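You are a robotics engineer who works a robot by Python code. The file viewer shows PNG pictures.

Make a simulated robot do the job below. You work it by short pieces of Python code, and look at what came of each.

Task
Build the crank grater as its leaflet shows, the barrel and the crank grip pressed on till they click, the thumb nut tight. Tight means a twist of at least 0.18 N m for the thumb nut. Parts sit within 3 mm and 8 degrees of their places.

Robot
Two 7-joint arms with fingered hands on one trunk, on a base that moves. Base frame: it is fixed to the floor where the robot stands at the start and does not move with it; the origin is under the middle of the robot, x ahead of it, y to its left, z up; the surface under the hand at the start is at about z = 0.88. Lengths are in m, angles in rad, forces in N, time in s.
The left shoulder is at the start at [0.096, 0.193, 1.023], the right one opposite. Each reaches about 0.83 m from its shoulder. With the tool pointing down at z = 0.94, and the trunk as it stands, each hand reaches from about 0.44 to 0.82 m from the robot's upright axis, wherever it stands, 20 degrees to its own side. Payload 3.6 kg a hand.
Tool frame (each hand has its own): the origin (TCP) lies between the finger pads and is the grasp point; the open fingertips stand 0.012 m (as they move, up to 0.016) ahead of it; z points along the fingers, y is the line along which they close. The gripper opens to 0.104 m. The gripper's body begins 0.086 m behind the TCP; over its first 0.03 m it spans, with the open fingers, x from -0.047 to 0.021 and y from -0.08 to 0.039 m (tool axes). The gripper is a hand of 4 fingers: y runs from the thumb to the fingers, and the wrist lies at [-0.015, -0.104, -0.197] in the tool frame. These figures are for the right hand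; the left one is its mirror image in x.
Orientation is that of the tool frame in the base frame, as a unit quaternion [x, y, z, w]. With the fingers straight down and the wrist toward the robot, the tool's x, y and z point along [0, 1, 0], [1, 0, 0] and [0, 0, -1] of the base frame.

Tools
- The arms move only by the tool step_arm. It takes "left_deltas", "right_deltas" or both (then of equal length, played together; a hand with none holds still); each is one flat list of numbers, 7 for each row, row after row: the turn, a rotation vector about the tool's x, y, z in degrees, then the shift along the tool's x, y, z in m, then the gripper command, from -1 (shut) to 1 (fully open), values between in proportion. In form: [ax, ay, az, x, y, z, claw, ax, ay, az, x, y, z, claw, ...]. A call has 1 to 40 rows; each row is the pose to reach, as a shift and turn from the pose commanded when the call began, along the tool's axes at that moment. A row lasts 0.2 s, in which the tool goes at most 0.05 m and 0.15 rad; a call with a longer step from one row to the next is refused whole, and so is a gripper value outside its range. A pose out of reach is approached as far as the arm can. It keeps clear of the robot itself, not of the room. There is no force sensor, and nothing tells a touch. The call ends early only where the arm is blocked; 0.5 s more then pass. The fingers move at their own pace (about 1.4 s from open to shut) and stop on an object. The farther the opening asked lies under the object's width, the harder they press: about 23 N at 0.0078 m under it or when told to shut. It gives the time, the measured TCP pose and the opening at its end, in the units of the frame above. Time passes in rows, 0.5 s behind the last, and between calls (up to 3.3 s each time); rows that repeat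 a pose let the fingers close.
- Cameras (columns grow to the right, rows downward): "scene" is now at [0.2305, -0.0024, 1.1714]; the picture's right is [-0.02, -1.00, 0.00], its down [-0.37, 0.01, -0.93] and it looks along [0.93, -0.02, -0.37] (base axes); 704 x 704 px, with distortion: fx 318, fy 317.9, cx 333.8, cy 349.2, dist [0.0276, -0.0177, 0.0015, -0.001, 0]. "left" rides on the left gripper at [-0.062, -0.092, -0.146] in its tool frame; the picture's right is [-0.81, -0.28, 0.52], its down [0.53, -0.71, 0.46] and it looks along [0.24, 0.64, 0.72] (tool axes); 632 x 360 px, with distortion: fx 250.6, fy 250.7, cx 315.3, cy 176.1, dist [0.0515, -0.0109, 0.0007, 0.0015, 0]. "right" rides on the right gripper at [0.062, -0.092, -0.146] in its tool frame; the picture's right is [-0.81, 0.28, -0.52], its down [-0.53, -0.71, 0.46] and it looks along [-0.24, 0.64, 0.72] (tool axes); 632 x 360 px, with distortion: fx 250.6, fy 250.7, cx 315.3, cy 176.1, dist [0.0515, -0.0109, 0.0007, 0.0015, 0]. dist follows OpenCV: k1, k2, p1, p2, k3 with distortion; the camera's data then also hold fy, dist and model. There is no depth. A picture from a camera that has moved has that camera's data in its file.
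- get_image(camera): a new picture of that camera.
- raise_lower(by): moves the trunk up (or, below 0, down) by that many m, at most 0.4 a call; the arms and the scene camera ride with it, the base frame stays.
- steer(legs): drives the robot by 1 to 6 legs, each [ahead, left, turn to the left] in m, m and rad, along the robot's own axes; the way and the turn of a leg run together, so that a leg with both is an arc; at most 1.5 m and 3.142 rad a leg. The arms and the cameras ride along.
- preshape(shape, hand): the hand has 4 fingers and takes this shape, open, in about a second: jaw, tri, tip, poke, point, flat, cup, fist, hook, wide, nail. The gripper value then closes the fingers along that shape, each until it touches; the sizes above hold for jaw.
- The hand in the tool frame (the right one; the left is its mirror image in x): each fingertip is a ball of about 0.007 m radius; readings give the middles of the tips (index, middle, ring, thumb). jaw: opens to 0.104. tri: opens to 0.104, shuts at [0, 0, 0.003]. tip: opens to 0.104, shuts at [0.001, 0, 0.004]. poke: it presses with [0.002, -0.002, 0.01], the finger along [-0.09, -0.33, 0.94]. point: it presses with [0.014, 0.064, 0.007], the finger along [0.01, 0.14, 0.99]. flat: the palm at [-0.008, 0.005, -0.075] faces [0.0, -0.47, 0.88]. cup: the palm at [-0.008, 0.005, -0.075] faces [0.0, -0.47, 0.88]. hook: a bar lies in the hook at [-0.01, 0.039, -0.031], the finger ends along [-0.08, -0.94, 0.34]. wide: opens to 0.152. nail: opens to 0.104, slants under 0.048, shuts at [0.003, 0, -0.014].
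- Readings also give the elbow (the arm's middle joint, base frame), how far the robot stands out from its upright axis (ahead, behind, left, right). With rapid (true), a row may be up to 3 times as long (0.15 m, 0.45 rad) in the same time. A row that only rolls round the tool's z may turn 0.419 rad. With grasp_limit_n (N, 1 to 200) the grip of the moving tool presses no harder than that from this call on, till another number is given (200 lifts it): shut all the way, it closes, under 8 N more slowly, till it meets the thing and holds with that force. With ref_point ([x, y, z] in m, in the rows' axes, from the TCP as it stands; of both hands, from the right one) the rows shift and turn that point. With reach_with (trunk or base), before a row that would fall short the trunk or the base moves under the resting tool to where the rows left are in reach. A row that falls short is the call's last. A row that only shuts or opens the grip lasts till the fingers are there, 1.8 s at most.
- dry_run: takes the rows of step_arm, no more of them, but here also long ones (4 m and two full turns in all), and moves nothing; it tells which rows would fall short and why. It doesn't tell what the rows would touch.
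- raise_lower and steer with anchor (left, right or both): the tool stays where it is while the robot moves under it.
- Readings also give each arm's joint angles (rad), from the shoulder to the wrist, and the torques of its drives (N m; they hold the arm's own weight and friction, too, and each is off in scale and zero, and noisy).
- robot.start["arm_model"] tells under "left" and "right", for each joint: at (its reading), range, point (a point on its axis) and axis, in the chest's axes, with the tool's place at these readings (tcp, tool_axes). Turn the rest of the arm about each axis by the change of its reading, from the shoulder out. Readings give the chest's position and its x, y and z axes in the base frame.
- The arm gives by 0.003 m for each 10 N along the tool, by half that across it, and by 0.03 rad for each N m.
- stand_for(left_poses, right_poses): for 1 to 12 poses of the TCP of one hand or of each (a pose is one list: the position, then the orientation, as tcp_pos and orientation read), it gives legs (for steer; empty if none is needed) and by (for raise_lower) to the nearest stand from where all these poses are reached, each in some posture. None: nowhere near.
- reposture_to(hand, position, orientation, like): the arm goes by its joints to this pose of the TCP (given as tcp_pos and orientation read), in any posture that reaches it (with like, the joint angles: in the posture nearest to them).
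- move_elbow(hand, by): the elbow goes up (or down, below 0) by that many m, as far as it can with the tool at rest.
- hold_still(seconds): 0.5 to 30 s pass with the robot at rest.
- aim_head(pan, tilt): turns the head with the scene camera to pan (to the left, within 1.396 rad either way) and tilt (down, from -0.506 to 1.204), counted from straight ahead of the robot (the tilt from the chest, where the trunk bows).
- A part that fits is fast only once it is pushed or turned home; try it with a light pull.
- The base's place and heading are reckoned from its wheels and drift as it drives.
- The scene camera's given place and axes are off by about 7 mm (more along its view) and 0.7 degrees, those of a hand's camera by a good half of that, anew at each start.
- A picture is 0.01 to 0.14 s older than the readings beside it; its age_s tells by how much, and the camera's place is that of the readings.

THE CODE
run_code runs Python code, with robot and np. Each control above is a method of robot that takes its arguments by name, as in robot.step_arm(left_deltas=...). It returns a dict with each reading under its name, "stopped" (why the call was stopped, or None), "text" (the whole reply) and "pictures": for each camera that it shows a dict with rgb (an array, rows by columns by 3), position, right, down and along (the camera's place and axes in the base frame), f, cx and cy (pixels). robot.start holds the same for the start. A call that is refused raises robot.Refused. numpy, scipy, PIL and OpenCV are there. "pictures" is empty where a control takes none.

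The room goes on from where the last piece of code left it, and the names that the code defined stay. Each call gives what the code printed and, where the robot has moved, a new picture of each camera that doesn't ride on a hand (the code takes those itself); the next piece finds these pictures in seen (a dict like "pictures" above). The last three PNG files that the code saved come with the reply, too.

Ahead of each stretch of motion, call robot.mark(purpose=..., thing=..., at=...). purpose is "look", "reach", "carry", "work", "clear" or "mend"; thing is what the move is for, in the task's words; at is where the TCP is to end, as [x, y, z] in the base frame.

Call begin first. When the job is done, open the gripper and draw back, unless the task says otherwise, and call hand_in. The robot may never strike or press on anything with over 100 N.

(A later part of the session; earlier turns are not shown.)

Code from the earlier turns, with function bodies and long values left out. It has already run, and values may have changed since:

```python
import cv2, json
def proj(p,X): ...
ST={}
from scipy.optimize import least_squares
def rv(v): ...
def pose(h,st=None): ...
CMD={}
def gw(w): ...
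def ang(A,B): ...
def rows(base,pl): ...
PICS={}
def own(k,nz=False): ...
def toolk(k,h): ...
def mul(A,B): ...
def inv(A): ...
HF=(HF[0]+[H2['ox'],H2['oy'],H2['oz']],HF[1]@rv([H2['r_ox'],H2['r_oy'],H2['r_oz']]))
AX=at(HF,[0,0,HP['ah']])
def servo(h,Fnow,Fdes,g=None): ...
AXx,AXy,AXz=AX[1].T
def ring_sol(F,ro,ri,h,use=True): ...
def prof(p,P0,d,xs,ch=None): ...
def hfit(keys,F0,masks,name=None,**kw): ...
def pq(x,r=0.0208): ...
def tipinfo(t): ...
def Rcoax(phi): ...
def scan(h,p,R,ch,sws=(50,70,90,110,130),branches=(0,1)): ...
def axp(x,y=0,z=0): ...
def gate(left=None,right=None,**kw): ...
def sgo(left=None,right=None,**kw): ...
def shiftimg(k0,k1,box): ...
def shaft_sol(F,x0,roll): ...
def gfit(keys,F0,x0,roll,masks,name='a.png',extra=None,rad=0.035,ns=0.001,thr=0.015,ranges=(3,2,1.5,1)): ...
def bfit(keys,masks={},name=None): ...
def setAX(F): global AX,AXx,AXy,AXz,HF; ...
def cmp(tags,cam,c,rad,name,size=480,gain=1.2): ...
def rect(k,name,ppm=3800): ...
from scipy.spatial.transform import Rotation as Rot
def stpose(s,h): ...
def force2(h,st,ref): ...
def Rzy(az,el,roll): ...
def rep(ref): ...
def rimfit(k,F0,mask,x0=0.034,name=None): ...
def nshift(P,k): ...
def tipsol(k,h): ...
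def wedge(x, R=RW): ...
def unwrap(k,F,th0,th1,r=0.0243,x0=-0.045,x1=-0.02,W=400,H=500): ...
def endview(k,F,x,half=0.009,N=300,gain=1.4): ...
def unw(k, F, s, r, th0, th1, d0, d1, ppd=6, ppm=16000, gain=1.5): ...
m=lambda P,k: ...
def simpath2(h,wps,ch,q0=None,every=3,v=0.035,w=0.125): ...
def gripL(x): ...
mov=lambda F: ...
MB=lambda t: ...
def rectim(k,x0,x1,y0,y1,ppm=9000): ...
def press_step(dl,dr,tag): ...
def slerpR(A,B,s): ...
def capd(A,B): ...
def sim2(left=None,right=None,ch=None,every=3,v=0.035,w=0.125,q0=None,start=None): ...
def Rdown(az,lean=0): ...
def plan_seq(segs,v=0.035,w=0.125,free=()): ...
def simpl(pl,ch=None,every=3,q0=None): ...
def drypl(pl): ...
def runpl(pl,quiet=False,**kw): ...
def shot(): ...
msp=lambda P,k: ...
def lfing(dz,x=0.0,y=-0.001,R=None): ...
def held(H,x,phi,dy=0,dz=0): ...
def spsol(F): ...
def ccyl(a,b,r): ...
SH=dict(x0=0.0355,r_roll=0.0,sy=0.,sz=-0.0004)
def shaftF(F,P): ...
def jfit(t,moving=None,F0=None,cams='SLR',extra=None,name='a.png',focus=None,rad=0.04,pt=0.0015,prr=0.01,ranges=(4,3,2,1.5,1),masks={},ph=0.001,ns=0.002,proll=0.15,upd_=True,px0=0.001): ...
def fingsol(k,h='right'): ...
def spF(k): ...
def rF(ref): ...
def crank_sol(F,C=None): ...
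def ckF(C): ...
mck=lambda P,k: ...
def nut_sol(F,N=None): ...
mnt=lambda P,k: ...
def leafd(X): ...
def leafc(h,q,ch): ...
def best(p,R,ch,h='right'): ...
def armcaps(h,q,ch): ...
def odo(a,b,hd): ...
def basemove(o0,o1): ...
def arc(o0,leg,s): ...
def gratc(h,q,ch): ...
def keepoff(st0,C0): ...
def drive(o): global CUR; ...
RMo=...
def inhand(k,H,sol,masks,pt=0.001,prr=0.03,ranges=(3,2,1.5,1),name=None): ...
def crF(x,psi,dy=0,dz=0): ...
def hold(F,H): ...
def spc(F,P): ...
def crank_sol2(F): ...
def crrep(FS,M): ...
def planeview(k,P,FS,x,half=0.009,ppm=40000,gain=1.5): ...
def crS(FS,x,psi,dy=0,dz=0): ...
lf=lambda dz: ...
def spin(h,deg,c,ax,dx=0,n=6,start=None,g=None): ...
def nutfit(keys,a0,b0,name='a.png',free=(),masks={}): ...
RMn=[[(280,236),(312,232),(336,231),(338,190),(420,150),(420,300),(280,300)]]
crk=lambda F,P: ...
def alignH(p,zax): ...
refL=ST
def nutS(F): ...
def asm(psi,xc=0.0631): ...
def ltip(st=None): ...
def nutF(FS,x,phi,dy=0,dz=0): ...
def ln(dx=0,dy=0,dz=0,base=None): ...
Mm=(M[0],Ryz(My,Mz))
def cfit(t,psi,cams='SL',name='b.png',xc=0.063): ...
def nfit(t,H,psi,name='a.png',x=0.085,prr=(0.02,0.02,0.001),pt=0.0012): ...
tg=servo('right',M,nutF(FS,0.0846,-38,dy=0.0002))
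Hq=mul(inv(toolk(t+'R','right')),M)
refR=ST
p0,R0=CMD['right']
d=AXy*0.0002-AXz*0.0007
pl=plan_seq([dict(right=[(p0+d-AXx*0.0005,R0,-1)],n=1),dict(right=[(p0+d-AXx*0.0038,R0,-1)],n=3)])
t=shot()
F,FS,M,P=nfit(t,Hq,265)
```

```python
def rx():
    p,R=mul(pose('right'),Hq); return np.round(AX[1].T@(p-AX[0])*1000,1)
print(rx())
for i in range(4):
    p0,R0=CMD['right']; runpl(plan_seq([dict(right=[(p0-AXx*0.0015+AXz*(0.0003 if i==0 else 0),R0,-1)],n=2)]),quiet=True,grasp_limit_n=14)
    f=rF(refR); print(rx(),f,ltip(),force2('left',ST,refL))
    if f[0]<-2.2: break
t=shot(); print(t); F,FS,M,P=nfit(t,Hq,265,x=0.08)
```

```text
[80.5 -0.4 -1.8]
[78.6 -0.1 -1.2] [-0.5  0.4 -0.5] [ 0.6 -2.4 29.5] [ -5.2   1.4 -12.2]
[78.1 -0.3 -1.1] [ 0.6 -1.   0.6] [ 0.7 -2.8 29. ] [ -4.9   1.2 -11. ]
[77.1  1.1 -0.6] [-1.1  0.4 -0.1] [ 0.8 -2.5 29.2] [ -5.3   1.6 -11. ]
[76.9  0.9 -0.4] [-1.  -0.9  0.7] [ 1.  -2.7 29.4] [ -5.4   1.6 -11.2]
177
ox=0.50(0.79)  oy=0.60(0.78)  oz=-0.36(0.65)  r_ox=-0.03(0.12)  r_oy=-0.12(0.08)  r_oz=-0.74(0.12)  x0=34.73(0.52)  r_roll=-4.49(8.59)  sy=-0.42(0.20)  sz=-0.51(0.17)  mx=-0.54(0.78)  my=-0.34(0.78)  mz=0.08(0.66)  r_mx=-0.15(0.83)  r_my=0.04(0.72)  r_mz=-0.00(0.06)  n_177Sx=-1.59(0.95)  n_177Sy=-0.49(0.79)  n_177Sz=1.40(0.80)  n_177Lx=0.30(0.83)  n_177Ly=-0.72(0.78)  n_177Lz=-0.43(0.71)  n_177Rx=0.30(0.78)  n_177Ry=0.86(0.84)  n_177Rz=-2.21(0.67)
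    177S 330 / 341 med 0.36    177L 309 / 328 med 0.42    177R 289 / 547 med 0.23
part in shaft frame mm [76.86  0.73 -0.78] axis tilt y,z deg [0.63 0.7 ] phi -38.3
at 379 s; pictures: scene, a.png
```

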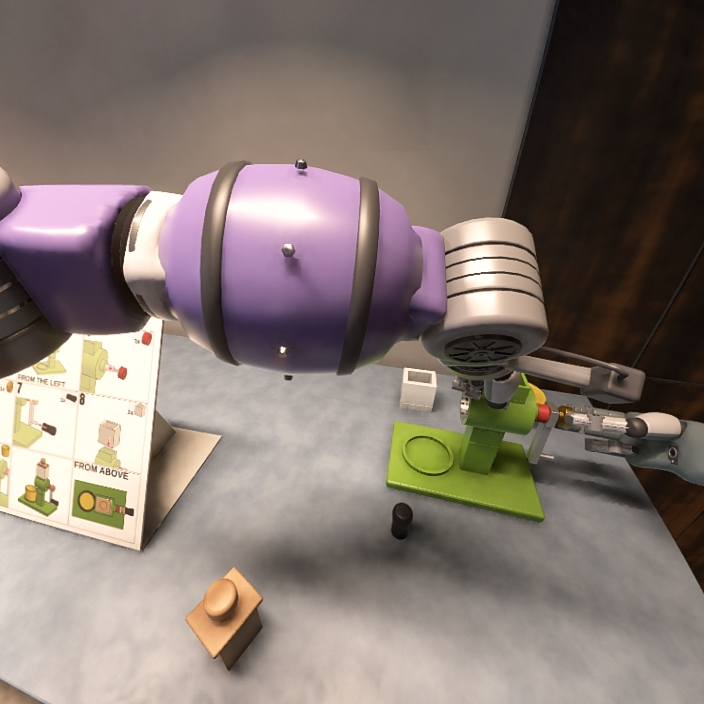

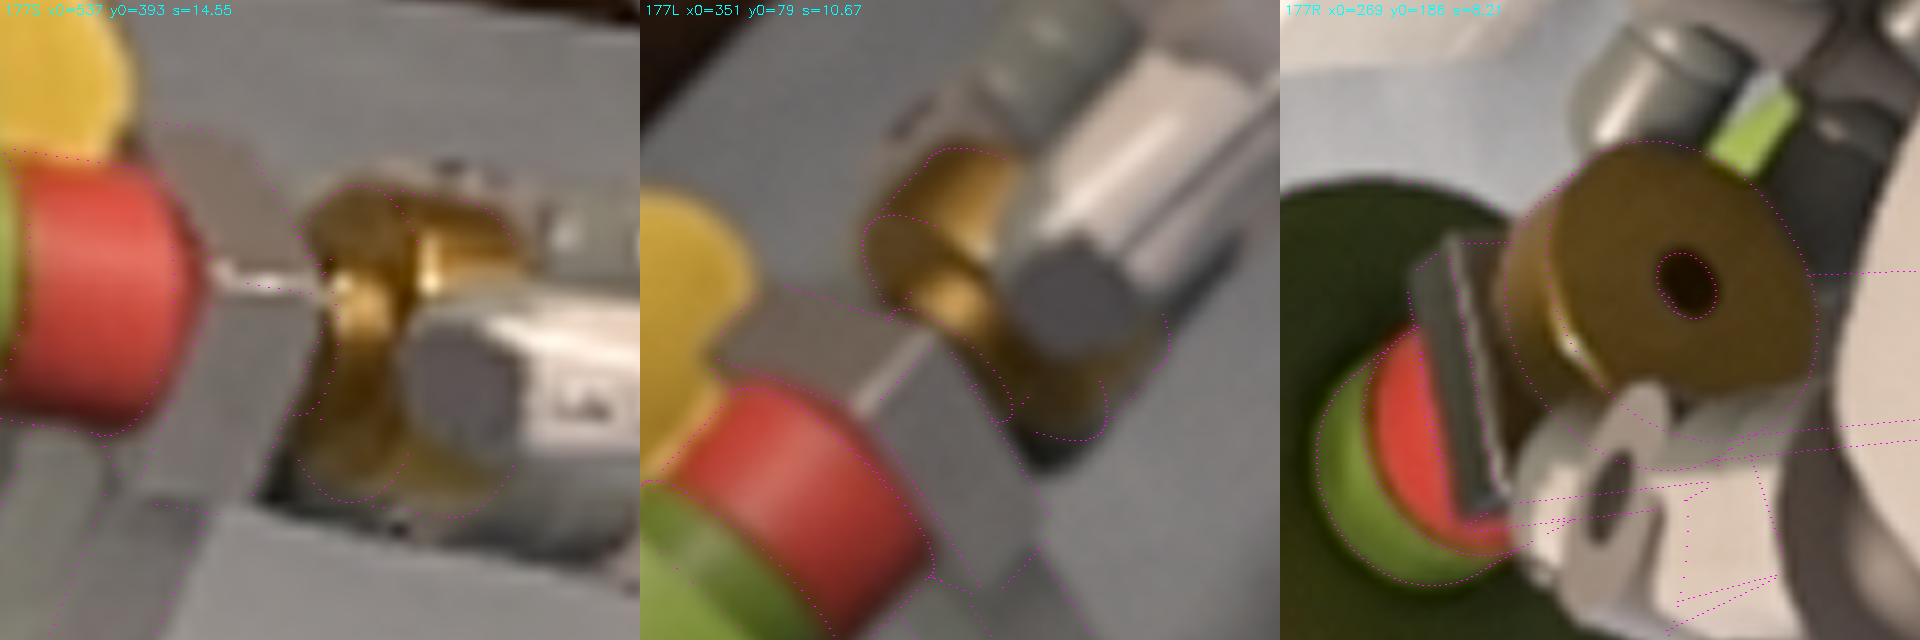

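```python
Hq=mul(inv(toolk(t+'R','right')),M); print(np.round(Hq[0]*1000,1),np.round(np.degrees(Hq[1][:2,2]),1))
# nut frame in the commanded tool: use the average in-hand estimate
Hs=alignH(np.array([0.0,-0.0001,0.0118]),Hq[1][:,2])
Nc=mul(CMD['right'],Hs); axn=-Nc[1][:,2]; print(np.round(np.degrees(AX[1].T@axn),2))
robot.mark(purpose='work',thing='thumb nut',at=[float(x) for x in axp(0.084)])
def phi_of(R): y=AX[1].T@R[:,1]; return np.degrees(np.arctan2(y[2],y[1]))
sp=spin('right',-60,Nc[0],axn,dx=-0.0006,n=8); print(phi_of(sp[-1][1]))
runpl({'right':sp},grasp_limit_n=14); print(rx(),ltip(),force2('left',ST,refL),ST["right joints allow a turn about the tool's z of"])
t=shot(); print(t); F,FS,M,P=nfit(t,Hq,265,x=0.08)
```

```text
[ 1.3 -1.5 11.8] [-0.9 -2.8]
[57.29 -0.14  0.6 ]
-98.55833719465352
left T [0.2987 0.2619 1.0413] cmd-meas mm [ 2.3  0.9 -6.4] 1.56deg w 0.0 q [2.353, 0.037, -1.648, 1.742, 1.178, -1.108, 1.189] elb [0.099 0.591 1.254] leaf 0.221
right T [0.355  0.1384 1.0148] cmd-meas mm [ 3.8  6.7 -3.2] 0.73deg w 0.019 q [1.335, 1.522, -0.909, 1.599, -0.754, 1.3, -1.234] elb [ 0.078 -0.135  1.155] leaf 0.692
[77.1  0.3 -1.9] [ 0.7 -2.4 29.3] [ -4.4   0.9 -13.6] [1.047, -1.222]
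178
ox=1.07(0.79)  oy=1.04(0.78)  oz=0.15(0.65)  r_ox=0.09(0.09)  r_oy=-0.07(0.08)  r_oz=-0.58(0.10)  x0=33.64(0.52)  r_roll=-4.51(8.59)  sy=-0.26(0.14)  sz=-0.59(0.18)  mx=-1.22(0.79)  my=-0.51(0.78)  mz=-0.04(0.66)  r_mx=0.83(0.78)  r_my=1.22(0.64)  r_mz=-0.00(0.06)  n_178Sx=-2.39(0.96)  n_178Sy=-0.55(0.79)  n_178Sz=0.91(0.80)  n_178Lx=0.44(0.84)  n_178Ly=-0.72(0.78)  n_178Lz=0.83(0.70)  n_178Rx=-0.38(0.80)  n_178Ry=0.88(0.81)  n_178Rz=-1.27(0.66)
    178S 320 / 332 med 0.37    178L 305 / 320 med 0.36    178R 416 / 579 med 0.20
part in shaft frame mm [75.74 -0.09 -0.93] axis tilt y,z deg [-0.76  0.46] phi -98.2
at 381 s; pictures: scene, a.png
```

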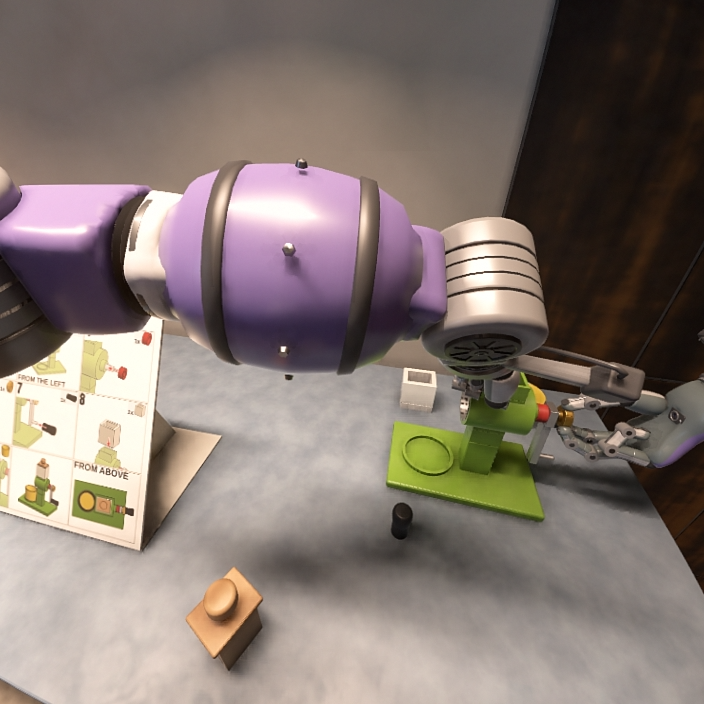

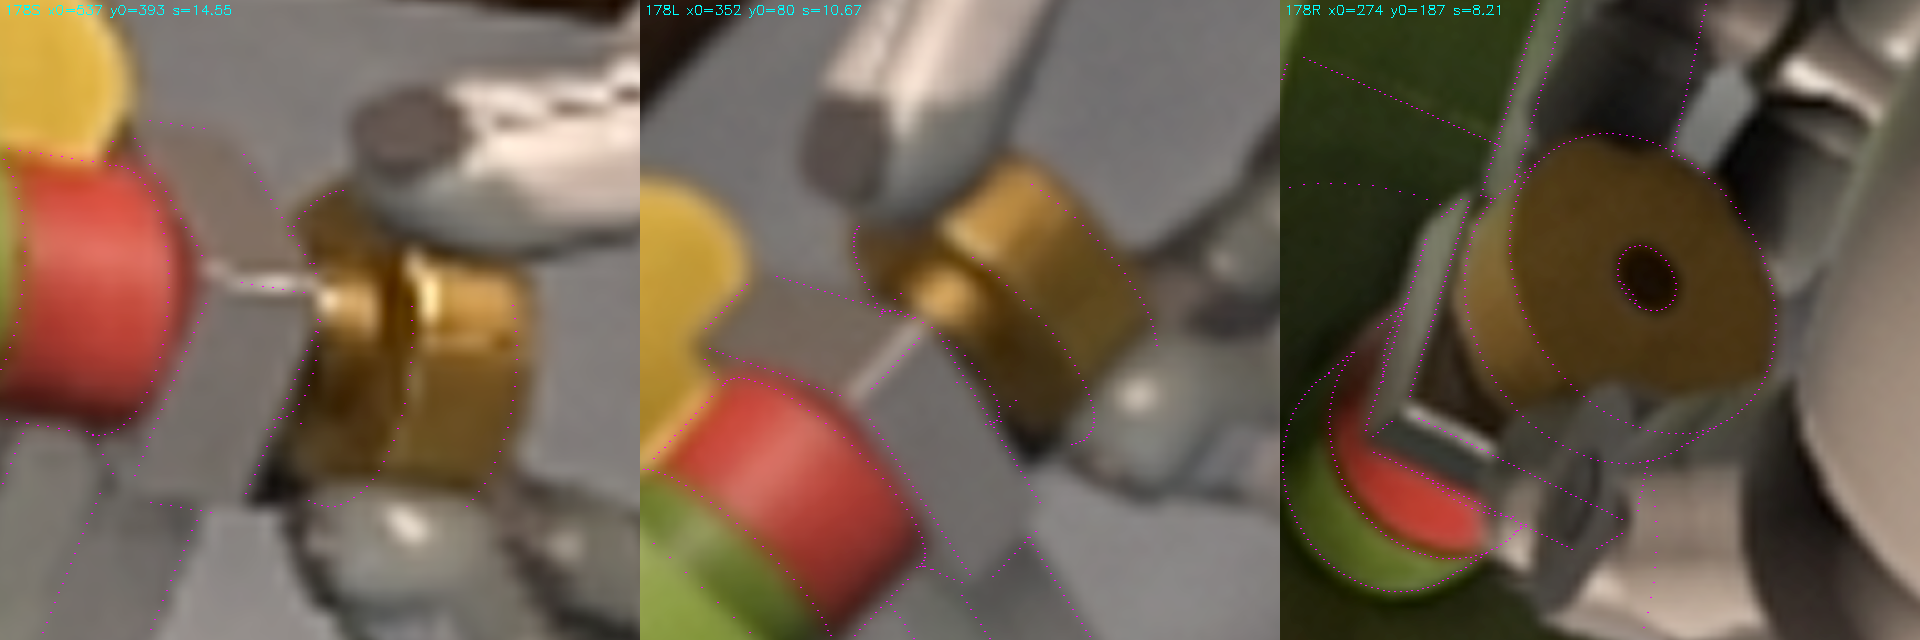

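```python
Nc=mul(CMD['right'],Hs); axn=-Nc[1][:,2]
sp=spin('right',-60,Nc[0],axn,dx=-0.0003,n=8); q=simpl({'right':sp},every=4)
runpl({'right':sp},grasp_limit_n=14); print(rx(),ltip(),force2('left',ST,refL),ST["right joints allow a turn about the tool's z of"],ST['right_joint torques'])
t=shot(); print(t); F,FS,M,P=nfit(t,Hq,265,x=0.08)
```

```text
0  | r [0.36 0.15 1.01] [ 1.4  1.4 -0.9  1.5 -0.8  1.4 -1.1] e0.000 elb[ 0.09 -0.12  1.14] leaf 0.498 | arms 0.093
4  | r [0.36 0.15 1.01] [ 1.5  1.2 -1.   1.2 -0.7  1.8 -0.8] e0.000 elb[ 0.14 -0.09  1.11] leaf 0.498 | arms 0.093
7  | r [0.36 0.15 1.01] [ 1.8  1.1 -1.5  0.9 -0.4  2.  -0.6] e0.000 elb[ 0.17 -0.06  1.13] leaf 0.498 | arms 0.093
left T [0.2985 0.2619 1.0412] cmd-meas mm [ 2.5  1.  -6.3] 1.73deg w 0.0 q [2.351, 0.037, -1.649, 1.744, 1.175, -1.107, 1.19] elb [0.098 0.591 1.253] leaf 0.221
right T [0.3554 0.1403 1.0159] cmd-meas mm [ 3.9  5.  -4.4] 0.75deg w 0.0192 q [1.744, 1.136, -1.368, 0.948, -0.435, 2.016, -0.585] elb [ 0.169 -0.062  1.123] leaf 0.697
[75.2  0.5 -2.5] [ 0.9 -2.7 29.4] [ -6.3   2.4 -11.3] [0.0, -2.269] [6.92, 2.2, 6.82, 0.65, 0.1, -0.14, 0.19]
179
ox=1.60(0.79)  oy=0.85(0.78)  oz=-0.51(0.65)  r_ox=-0.08(0.10)  r_oy=0.08(0.08)  r_oz=-0.53(0.11)  x0=34.15(0.99)  r_roll=-4.50(8.59)  sy=-0.36(0.15)  sz=-0.56(0.14)  mx=-1.06(0.81)  my=-0.58(0.78)  mz=1.18(0.66)  r_mx=0.67(0.73)  r_my=0.92(0.69)  r_mz=0.00(0.06)  n_179Sx=-1.81(0.95)  n_179Sy=-0.39(0.79)  n_179Sz=0.74(0.79)  n_179Lx=0.46(0.84)  n_179Ly=-0.37(0.78)  n_179Lz=0.75(0.70)  n_179Rx=-0.01(0.81)  n_179Ry=-0.02(0.80)  n_179Rz=-0.24(0.65)
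    179S 311 / 330 med 0.34    179L 299 / 317 med 0.34    179R 416 / 584 med 0.26
part in shaft frame mm [75.56  0.22  0.32] axis tilt y,z deg [-0.65  1.8 ] phi -158.0
at 383 s; pictures: scene, a.png
```

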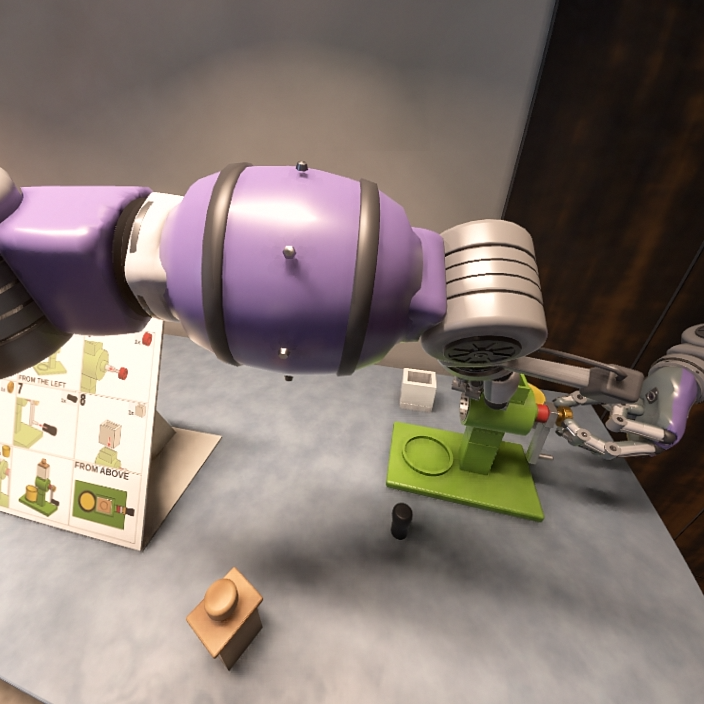

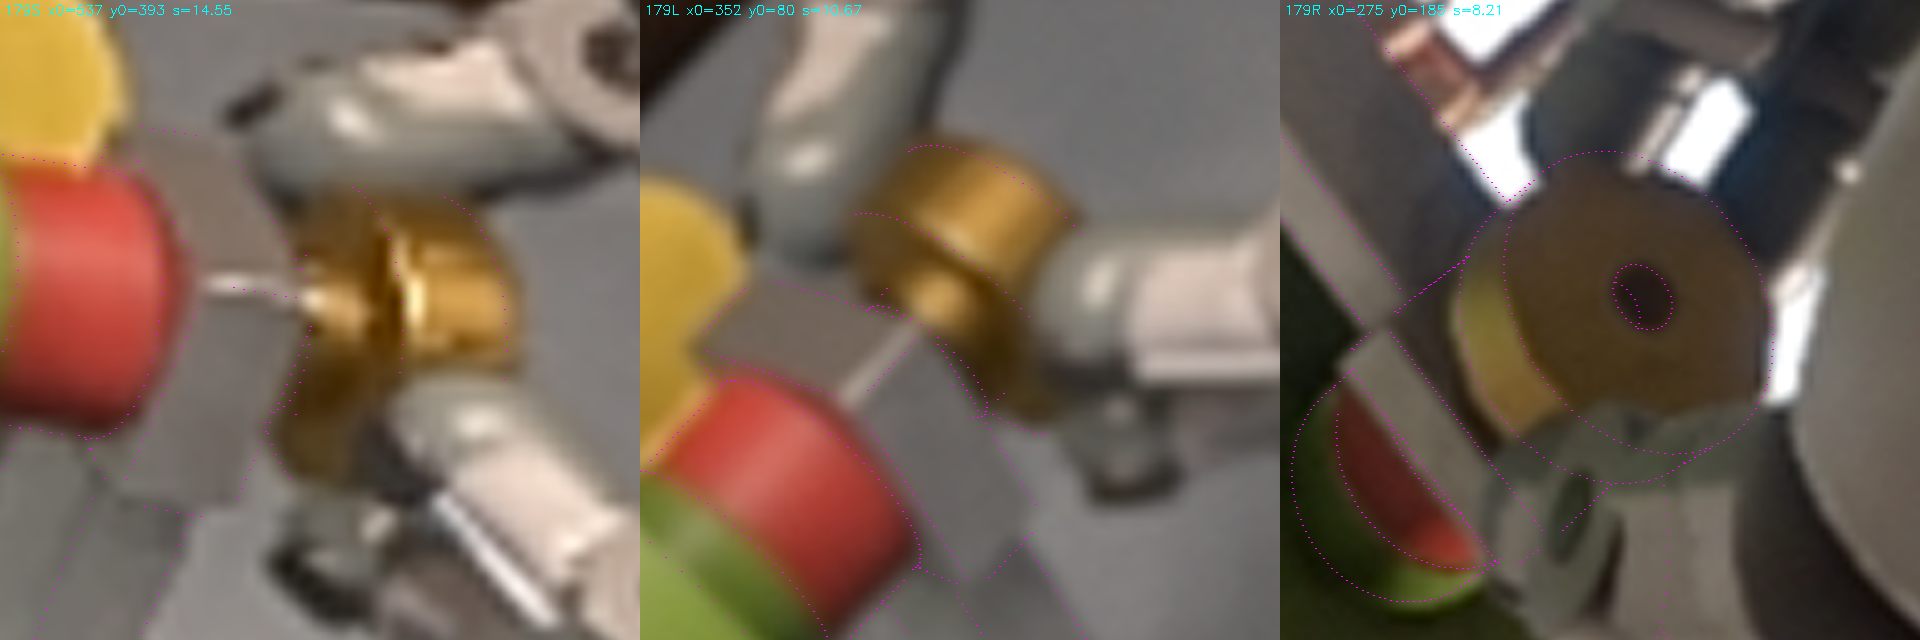

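```python
F1=(F[0]*0.5+HF[0]*0.5,F[1]); setAX(F1)
Nc=mul(CMD['right'],Hs); gS=gw(0.037)
C0=Nc[0]+AXx*0.0015   # shaft point (command frame) at the nut's neck face, push removed
p0,R0=CMD['right']; ph0=phi_of(R0); rows_=[]
pe=C0+AXx*0.012
rows_=[(p0,R0,gS)]
n=14
for i in range(1,n+1):
    s=i/n; ph=ph0+(-36-ph0)*s; u=min(1,s*2.5)
    Dv=Rot.from_matrix(Rcoax(ph0).T@R0).as_rotvec()*(1-u)
    rows_.append((p0*(1-u)+pe*u,Rcoax(ph)@rv(Dv),gS))
print(max(ang(a[1],b[1]) for a,b in zip(rows_,rows_[1:])))
if max(ang(a[1],b[1]) for a,b in zip(rows_,rows_[1:]))>0.149:
    n=15; rows_=[(p0,R0,gS)]
    for i in range(1,n+1):
        s=i/n; ph=ph0+(-36-ph0)*s; u=min(1,s*2.5); Dv=Rot.from_matrix(Rcoax(ph0).T@R0).as_rotvec()*(1-u); rows_.append((p0*(1-u)+pe*u,Rcoax(ph)@rv(Dv),gS))
runpl({'right':rows_},grasp_limit_n=14); ref36=ST
t=shot(); print(t)
def nfree(t,x,psi,name='a.png',masks=None):
    F0=(axp(x,-0.0003,-0.0005),Rcoax(-36))
    F,FS,M,P=jfit(t,nutS,F0,extra=asm(psi),masks={t+'R':masks or RMo},ranges=(3,2,1.5,1),ph=0.002,pt=0.0015,prr=(0.01,0.01,0.001),focus=axp(0.078),rad=0.028,name=name)
    Tk=toolk(t+'R','right'); h=Tk[1].T@(M[0]+nshift(P,t+'R')-Tk[0]); h2=Tk[1].T@(M[0]-Tk[0]); print('nut in tool (R cam)',np.round(h*1000,1),'(mean)',np.round(h2*1000,1),'shaft dir in tool',np.round(np.degrees((Tk[1].T@-FS[1][:,0])[:2]),2)); return F,FS,M,P
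RMo=[[(280,246),(312,243),(336,236),(338,190),(420,150),(420,300),(280,300)]]
F,FS,M,P=nfree(t,0.0755,265)
```

```text
AX [0.3571 0.2275 1.0168] dir [-0.44 -0.08]
0.15301260082222756
left T [0.2984 0.2618 1.0415] cmd-meas mm [ 2.6  1.1 -6.6] 1.69deg w 0.0 q [2.358, 0.037, -1.653, 1.744, 1.18, -1.101, 1.19] elb [0.098 0.591 1.254] leaf 0.222
right T [0.3551 0.1381 1.0136] cmd-meas mm [ 3.7  5.5 -2.6] 0.46deg w 0.0375 q [1.873, 1.759, -1.751, 1.908, -0.202, 0.482, -2.693] elb [ 0.011 -0.16   1.167] leaf 0.697
180
ox=-0.60(0.85)  oy=0.11(0.84)  oz=-0.22(0.68)  r_ox=-0.00(0.12)  r_oy=-0.06(0.08)  r_oz=0.11(0.11)  x0=33.50(0.64)  r_roll=-4.51(8.59)  sy=-0.12(0.18)  sz=-0.77(0.15)  mx=0.57(0.85)  my=0.09(0.84)  mz=-0.25(0.69)  r_mx=-0.43(0.47)  r_my=0.15(0.45)  r_mz=0.00(0.06)  n_180Sx=-1.18(0.99)  n_180Sy=-0.23(0.85)  n_180Sz=1.20(0.81)  n_180Lx=1.61(0.88)  n_180Ly=-0.30(0.84)  n_180Lz=-1.10(0.73)  n_180Rx=-0.03(0.85)  n_180Ry=0.78(0.89)  n_180Rz=-1.42(0.70)
    180S 339 / 347 med 0.36    180L 323 / 335 med 0.37    180R 343 / 549 med 0.25
part in shaft frame mm [75.82  0.82  0.15] axis tilt y,z deg [-0.54  0.07] phi -36.0
nut in tool (R cam) [ 1.6  0.7 13.2] (mean) [ 2.7 -0.2 12.4] shaft dir in tool [ 0.36 -0.25]
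at 387 s; pictures: scene, a.png
```

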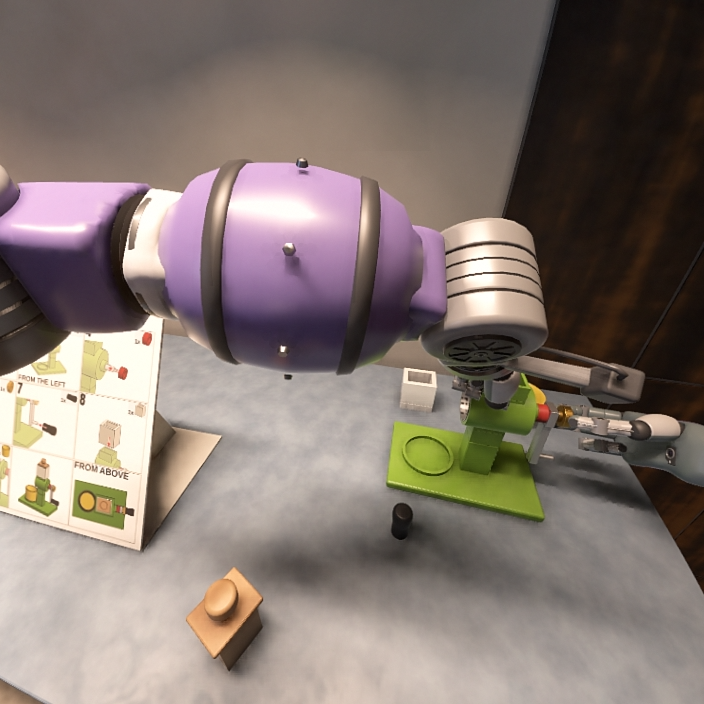

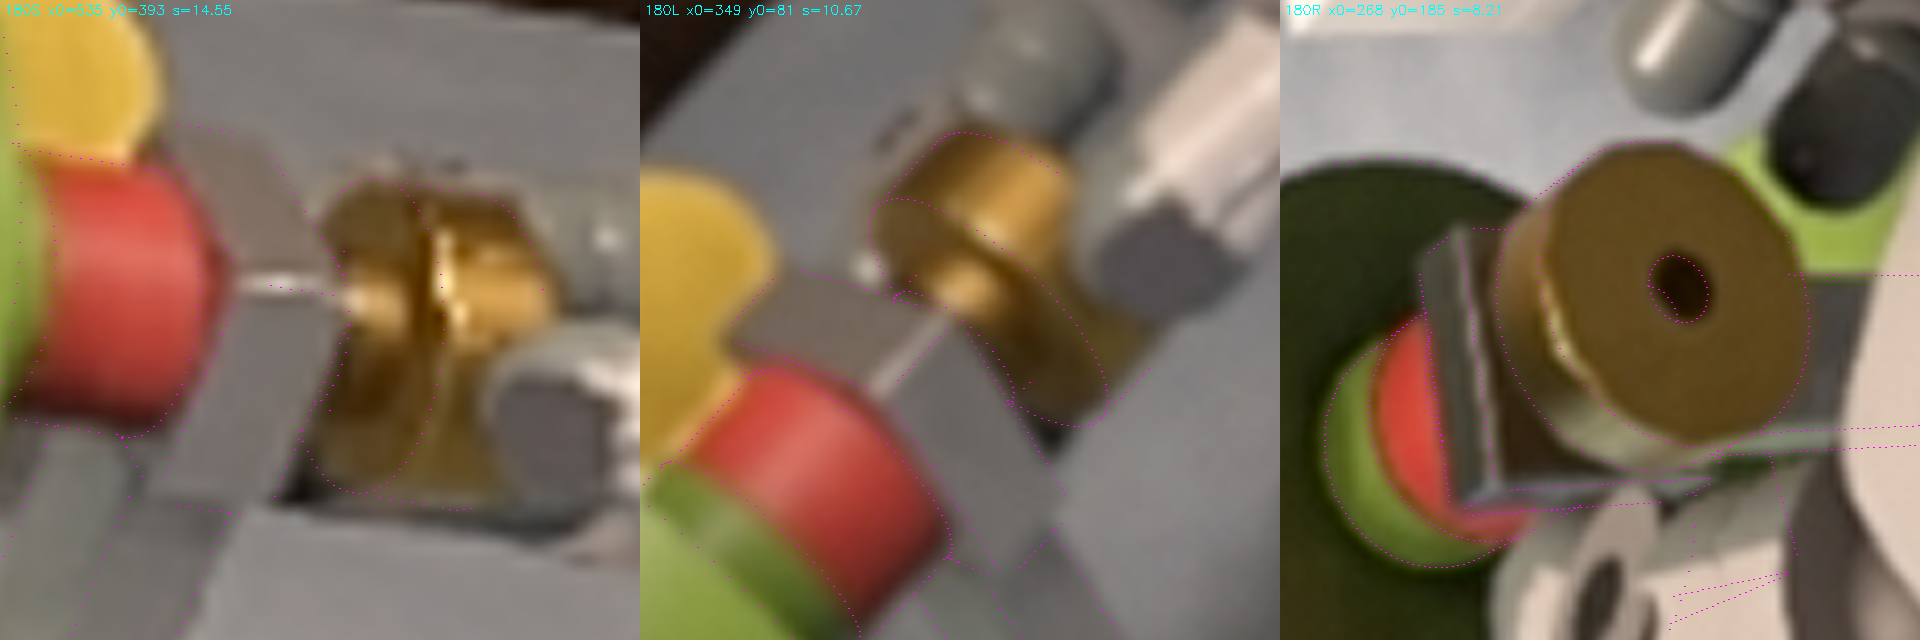

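```python
p0,R0=CMD['right']; pC=p0+R0@np.array([0.0018,0.0003,0.0007]); Rc=R0.copy()
def rollrows(p,R,deg,n,g,dz=0):
    return [(p+R[:,2]*dz*i/n,R@rv([0,0,np.radians(deg*i/n)]),g) for i in range(1,n+1)]
print(phi_of(rollrows(pC,Rc,118,7,-1)[-1][1]))
pl={'right':[(pC,Rc,gS),(pC,Rc,-1)]+rollrows(pC,Rc,118,7,-1,dz=0.0008)}
r=robot.dry_run(right_deltas=rows(CMD['right'],pl['right'])); print(r['text'][:300])
try:
    runpl(pl,grasp_limit_n=14)
except robot.Refused as e: print('refused',e)
print(ltip(),force2('left',ST,refL),ST['right_joint torques'],ST['time'])
```

```text
-154.0
every row is in reach
right fingertips at the last pose, as now bent (base frame): [[0.865, -0.251, 0.996], [0.857, -0.252, 1.012], [0.89, -0.306, 1.041], [0.906, -0.243, 1.027]]
left T [0.2987 0.2617 1.0415] cmd-meas mm [ 2.3  1.1 -6.6] 1.65deg w 0.0 q [2.358, 0.037, -1.653, 1.742, 1.183, -1.101, 1.189] elb [0.098 0.59  1.254] leaf 0.222
right T [0.3577 0.1408 1.0147] cmd-meas mm [ 2.4  4.2 -2.5] 0.83deg w 0.0202 q [1.723, 1.187, -1.37, 1.019, -0.412, 1.929, -0.654] elb [ 0.158 -0.074  1.123] leaf 0.706
[-0.1 -3.9 29.8] [ -4.9   1.4 -13.5] [8.21, 3.59, 9.18, 0.65, 1.14, 0.02, 0.07] 390.3
at 390 s; pictures: scene
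```

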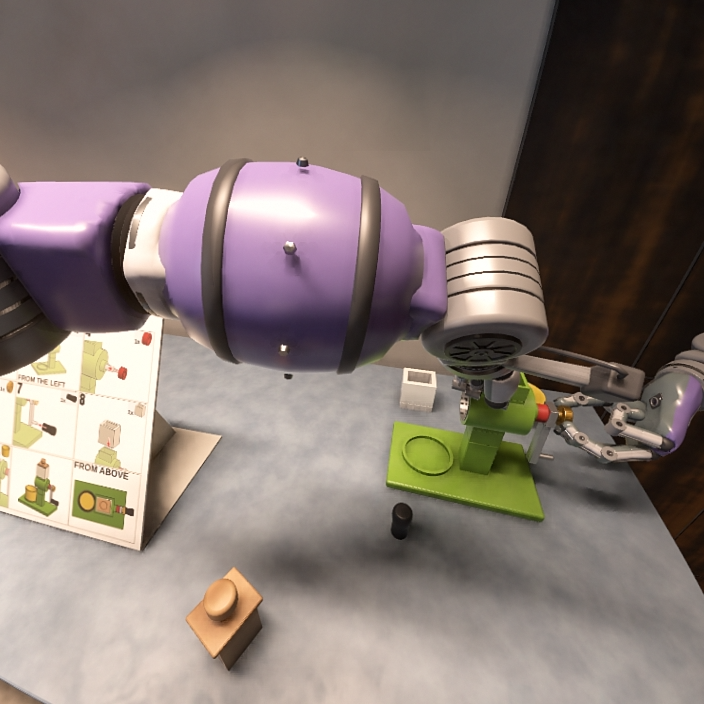

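```python
t=shot(); print(t); end2=ST
Hc=(np.array([0,0,0.012]),np.eye(3))
F,FS,M,P=nfit(t,Hc,265,x=0.078,prr=(0.01,0.01,0.001))
print('vs 179',np.round(np.array(ST['right_joint torques'])-PICS['179R']['st']['right_joint torques'],2),rF(PICS['179R']['st']))
cmp(['177','178','179','180',t],'L',axp(0.075),0.022,'b.png',size=400)
```

```text
181
ox=0.68(0.79)  oy=-0.06(0.78)  oz=-1.14(0.65)  r_ox=0.02(0.10)  r_oy=-0.11(0.08)  r_oz=-0.31(0.11)  x0=34.30(1.00)  r_roll=-4.50(8.59)  sy=-0.44(0.15)  sz=-0.60(0.15)  mx=-0.85(0.81)  my=-0.37(0.78)  mz=1.90(0.66)  r_mx=0.19(0.52)  r_my=0.26(0.53)  r_mz=0.00(0.06)  n_181Sx=-1.42(0.96)  n_181Sy=-0.21(0.79)  n_181Sz=1.70(0.79)  n_181Lx=-0.37(0.84)  n_181Ly=-0.36(0.78)  n_181Lz=-1.15(0.70)  n_181Rx=0.09(0.81)  n_181Ry=-0.52(0.80)  n_181Rz=0.19(0.65)
    181S 323 / 334 med 0.37    181L 294 / 315 med 0.38    181R 411 / 577 med 0.28
part in shaft frame mm [76.03  0.71  0.49] axis tilt y,z deg [-0.    0.74] phi -154.0
vs 179 [ 1.29  1.39  2.36  0.    1.04  0.16 -0.12] [1.5 1.  5.2]
at 390 s; pictures: a.png, b.png
```

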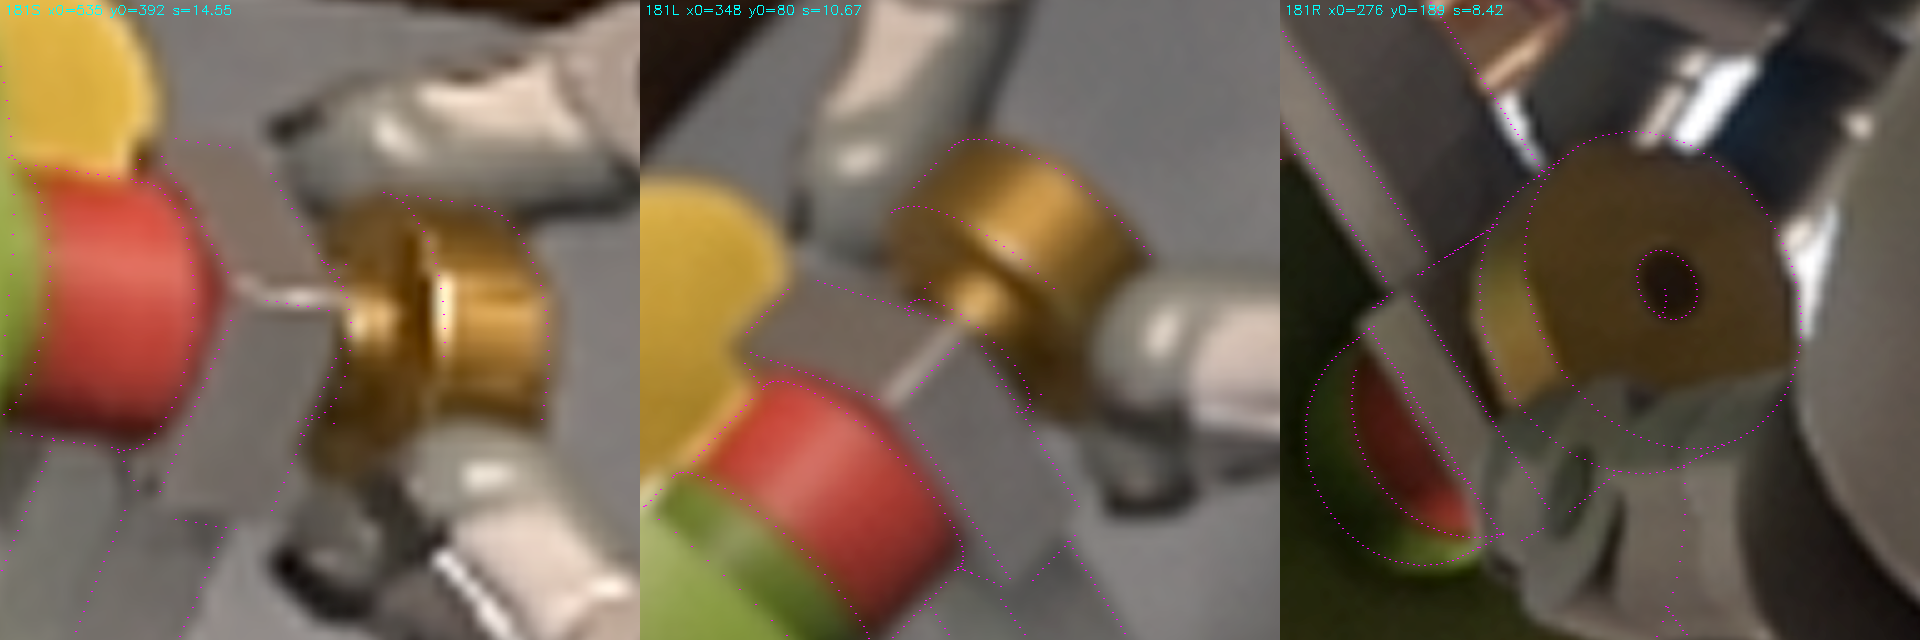

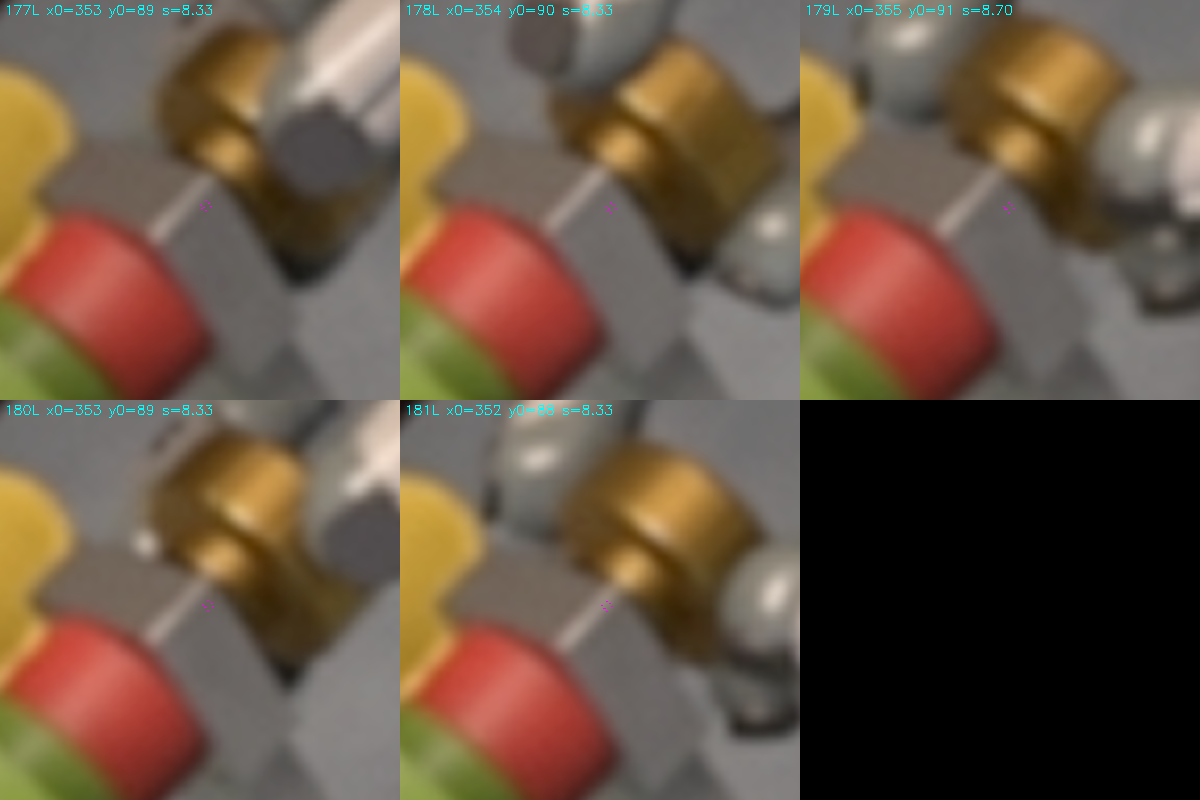

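```python
Hq=Hc; print(rx()); refE=ST
for i in range(2):
    p0,R0=CMD['right']; runpl(plan_seq([dict(right=[(p0-AXx*0.0015-AXz*(0.001 if i==0 else 0),R0,-1)],n=2)]),quiet=True,grasp_limit_n=14)
    f=rF(refE); print(rx(),f,ltip(),force2('left',ST,refL))
    if f[0]<-4.5: break
t=shot(); print(t); F,FS,M,P=nfit(t,Hc,265,x=0.078,prr=(0.01,0.01,0.001))
```

```text
[74.7  1.3 -2.2]
[74.1  1.1 -1.9] [-1.1  0.5 -0.2] [ 1.7 -4.4 30.1] [ -3.7   0.6 -11.8]
[75.3  0.8 -2.1] [-1.8 -0.4 -0. ] [ 0.9 -5.  29.8] [ -5.6   1.7 -11.7]
182
ox=0.36(0.79)  oy=0.28(0.78)  oz=-1.45(0.65)  r_ox=-0.00(0.10)  r_oy=-0.16(0.08)  r_oz=-0.19(0.11)  x0=34.21(0.99)  r_roll=-4.50(8.59)  sy=-0.56(0.15)  sz=-0.60(0.14)  mx=-0.52(0.81)  my=-0.64(0.78)  mz=2.26(0.66)  r_mx=0.16(0.53)  r_my=0.31(0.52)  r_mz=0.00(0.06)  n_182Sx=-0.56(0.94)  n_182Sy=-0.67(0.79)  n_182Sz=1.48(0.78)  n_182Lx=0.01(0.84)  n_182Ly=-0.74(0.78)  n_182Lz=-0.90(0.70)  n_182Rx=-0.55(0.81)  n_182Ry=-0.11(0.80)  n_182Rz=-0.12(0.65)
    182S 320 / 334 med 0.33    182L 294 / 313 med 0.35    182R 412 / 578 med 0.29
part in shaft frame mm [75.36  0.47  0.5 ] axis tilt y,z deg [-0.04  0.63] phi -154.0
at 392 s; pictures: scene, a.png
```

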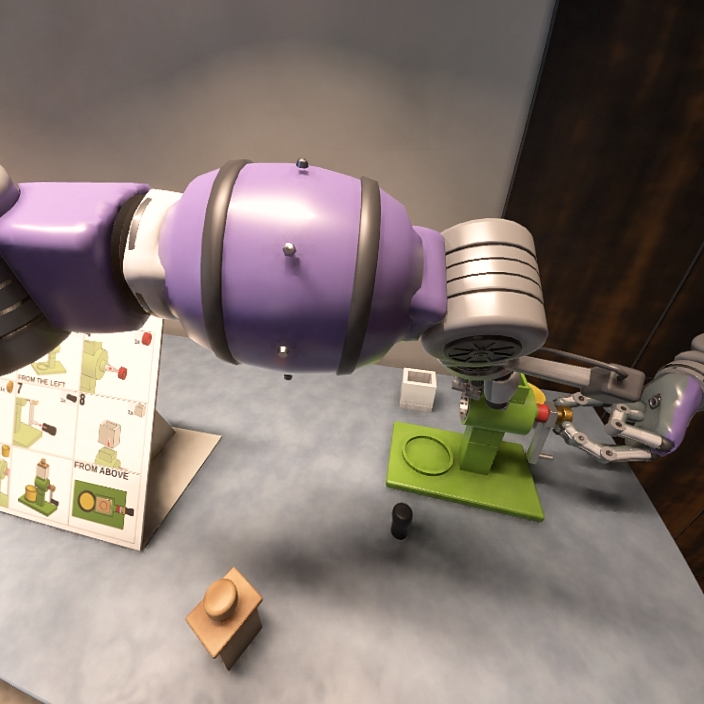

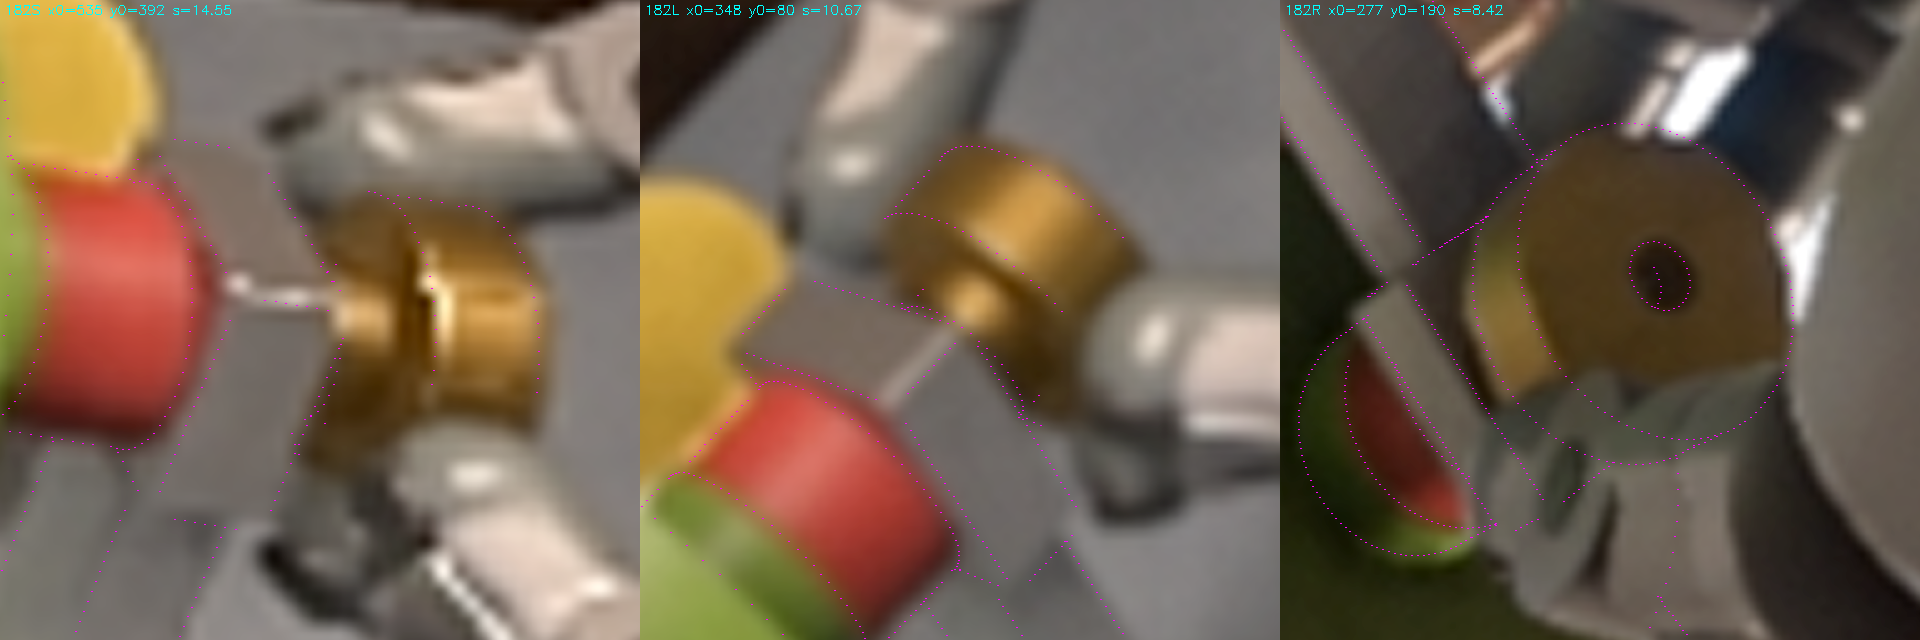

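```python
def subshift(ka,kb,poly,init=(0,0)):
    A=PICS[ka]['rgb'].astype(np.float32); B=PICS[kb]['rgb'].astype(np.float32)
    m=np.zeros(A.shape[:2],np.uint8); cv2.fillPoly(m,[np.round(np.array(poly)*16).astype(np.int32)],1,shift=4); ys,xs=np.nonzero(m)
    from scipy.ndimage import map_coordinates as mc, gaussian_filter as gf
    A=gf(A,(.6,.6,0)); B=gf(B,(.6,.6,0)); a=A[ys,xs]
    def f(x): b=np.stack([mc(B[...,c],[ys+x[1],xs+x[0]],order=3) for c in range(3)],1); return (b*x[2]+x[3]-a).ravel()
    s=least_squares(f,[init[0],init[1],1,0],loss='soft_l1',f_scale=5,diff_step=None,x_scale=[1,1,.1,10]); return s.x[:2],np.sqrt(np.mean(s.fun**2))
k0='179L'; p=own(k0); e=(proj(p,axp(0.076))-proj(p,axp(0.075)))[0]; print('px per mm along x',e)
tp=lambda X,Y:(352+(X-640)/10.67,80+Y/10.67)
polyC=[tp(700,350),tp(780,290),tp(880,330),tp(930,350),tp(980,450),tp(930,560),tp(850,440),tp(740,400)]
polyN=[tp(860,220),tp(900,140),tp(990,140),tp(1070,210),tp(1020,300),tp(980,330),tp(930,290),tp(880,280)]
polyH=[tp(640,460),tp(700,440),tp(800,500),tp(870,610),tp(760,640),tp(640,560)]
for k in ['177L','178L','180L','181L','182L']:
    c,r1=subshift(k0,k,polyC); n,r2=subshift(k0,k,polyN); h,r3=subshift(k0,k,polyH)
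    print(k,'crank',np.round(c,2),'nut',np.round(n,2),'boss',np.round(h,2),'rms',np.round([r1,r2,r3],1),'nut-crank along x mm %.2f'%((n-c)@e/(e@e)),'crank-boss %.2f'%((c-h)@e/(e@e)))
```

```text
px per mm along x [ 0.7316 -0.7728]
177L crank [ 0.1  -0.27] nut [ 0.09 -0.2 ] boss [-0.04 -0.  ] rms [ 2.  26.9  4.4] nut-crank along x mm -0.05 crank-boss 0.27
178L crank [0.38 0.01] nut [1.08 0.02] boss [0.2  0.15] rms [ 3.3 20.7  2.1] nut-crank along x mm 0.44 crank-boss 0.22
180L crank [ 0. -0.] nut [-0.13  0.16] boss [-0.19  0.09] rms [2.5 9.  1.5] nut-crank along x mm -0.19 crank-boss 0.18
181L crank [ 0.03 -0.02] nut [-0.02  0.22] boss [-0.09  0.34] rms [1.7 5.4 2.2] nut-crank along x mm -0.20 crank-boss 0.33
182L crank [-0.32  0.1 ] nut [-0.35  0.45] boss [-0.36  0.19] rms [2.5 5.1 2.1] nut-crank along x mm -0.26 crank-boss 0.09
at 392 s; pictures: none, as the robot has not moved
```

```python
p0,R0=CMD['right']; pC=pC-AXz*0.0006
back=[(p0,R0,gS)]+rollrows(p0,R0,-118,6,gS,dz=-0.0038)
runpl({'right':back},quiet=True,grasp_limit_n=14); ref36=ST; p1,R1=CMD['right']; print(np.round(AX[1].T@(p1-pC)*1000,1),phi_of(R1))
t=shot(); print(t); F,FS,M,P=nfree(t,0.0755,265)
for k in [t+'L']:
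    c,r1=subshift('180L',k,polyC); n,r2=subshift('180L',k,polyN); print('nut-crank along x mm %.2f'%((n-c)@e/(e@e)),r1,r2)
```

```text
[ 0.   0.  -0.4] -35.99999999999998
183
ox=-0.45(0.85)  oy=0.09(0.84)  oz=-0.24(0.68)  r_ox=-0.06(0.12)  r_oy=-0.01(0.08)  r_oz=0.24(0.11)  x0=33.91(0.94)  r_roll=-4.51(8.59)  sy=-0.27(0.20)  sz=-0.80(0.16)  mx=0.99(0.85)  my=0.38(0.84)  mz=-0.17(0.69)  r_mx=-0.62(0.47)  r_my=-0.01(0.47)  r_mz=0.00(0.06)  n_183Sx=-1.55(0.99)  n_183Sy=0.07(0.85)  n_183Sz=1.48(0.82)  n_183Lx=1.69(0.88)  n_183Ly=0.26(0.84)  n_183Lz=-1.64(0.73)  n_183Rx=1.17(0.85)  n_183Ry=0.44(0.90)  n_183Rz=-1.11(0.70)
    183S 336 / 347 med 0.34    183L 322 / 335 med 0.35    183R 320 / 553 med 0.24
part in shaft frame mm [75.52  1.06  0.37] axis tilt y,z deg [-0.74  0.36] phi -35.9
nut in tool (R cam) [ 0.4 -0.1 12.1] (mean) [ 0.5 -1.8 11.9] shaft dir in tool [ 0.18 -0.34]
nut-crank along x mm -0.34 1.9955621456305952 7.974048279912147
at 395 s; pictures: scene, a.png
```

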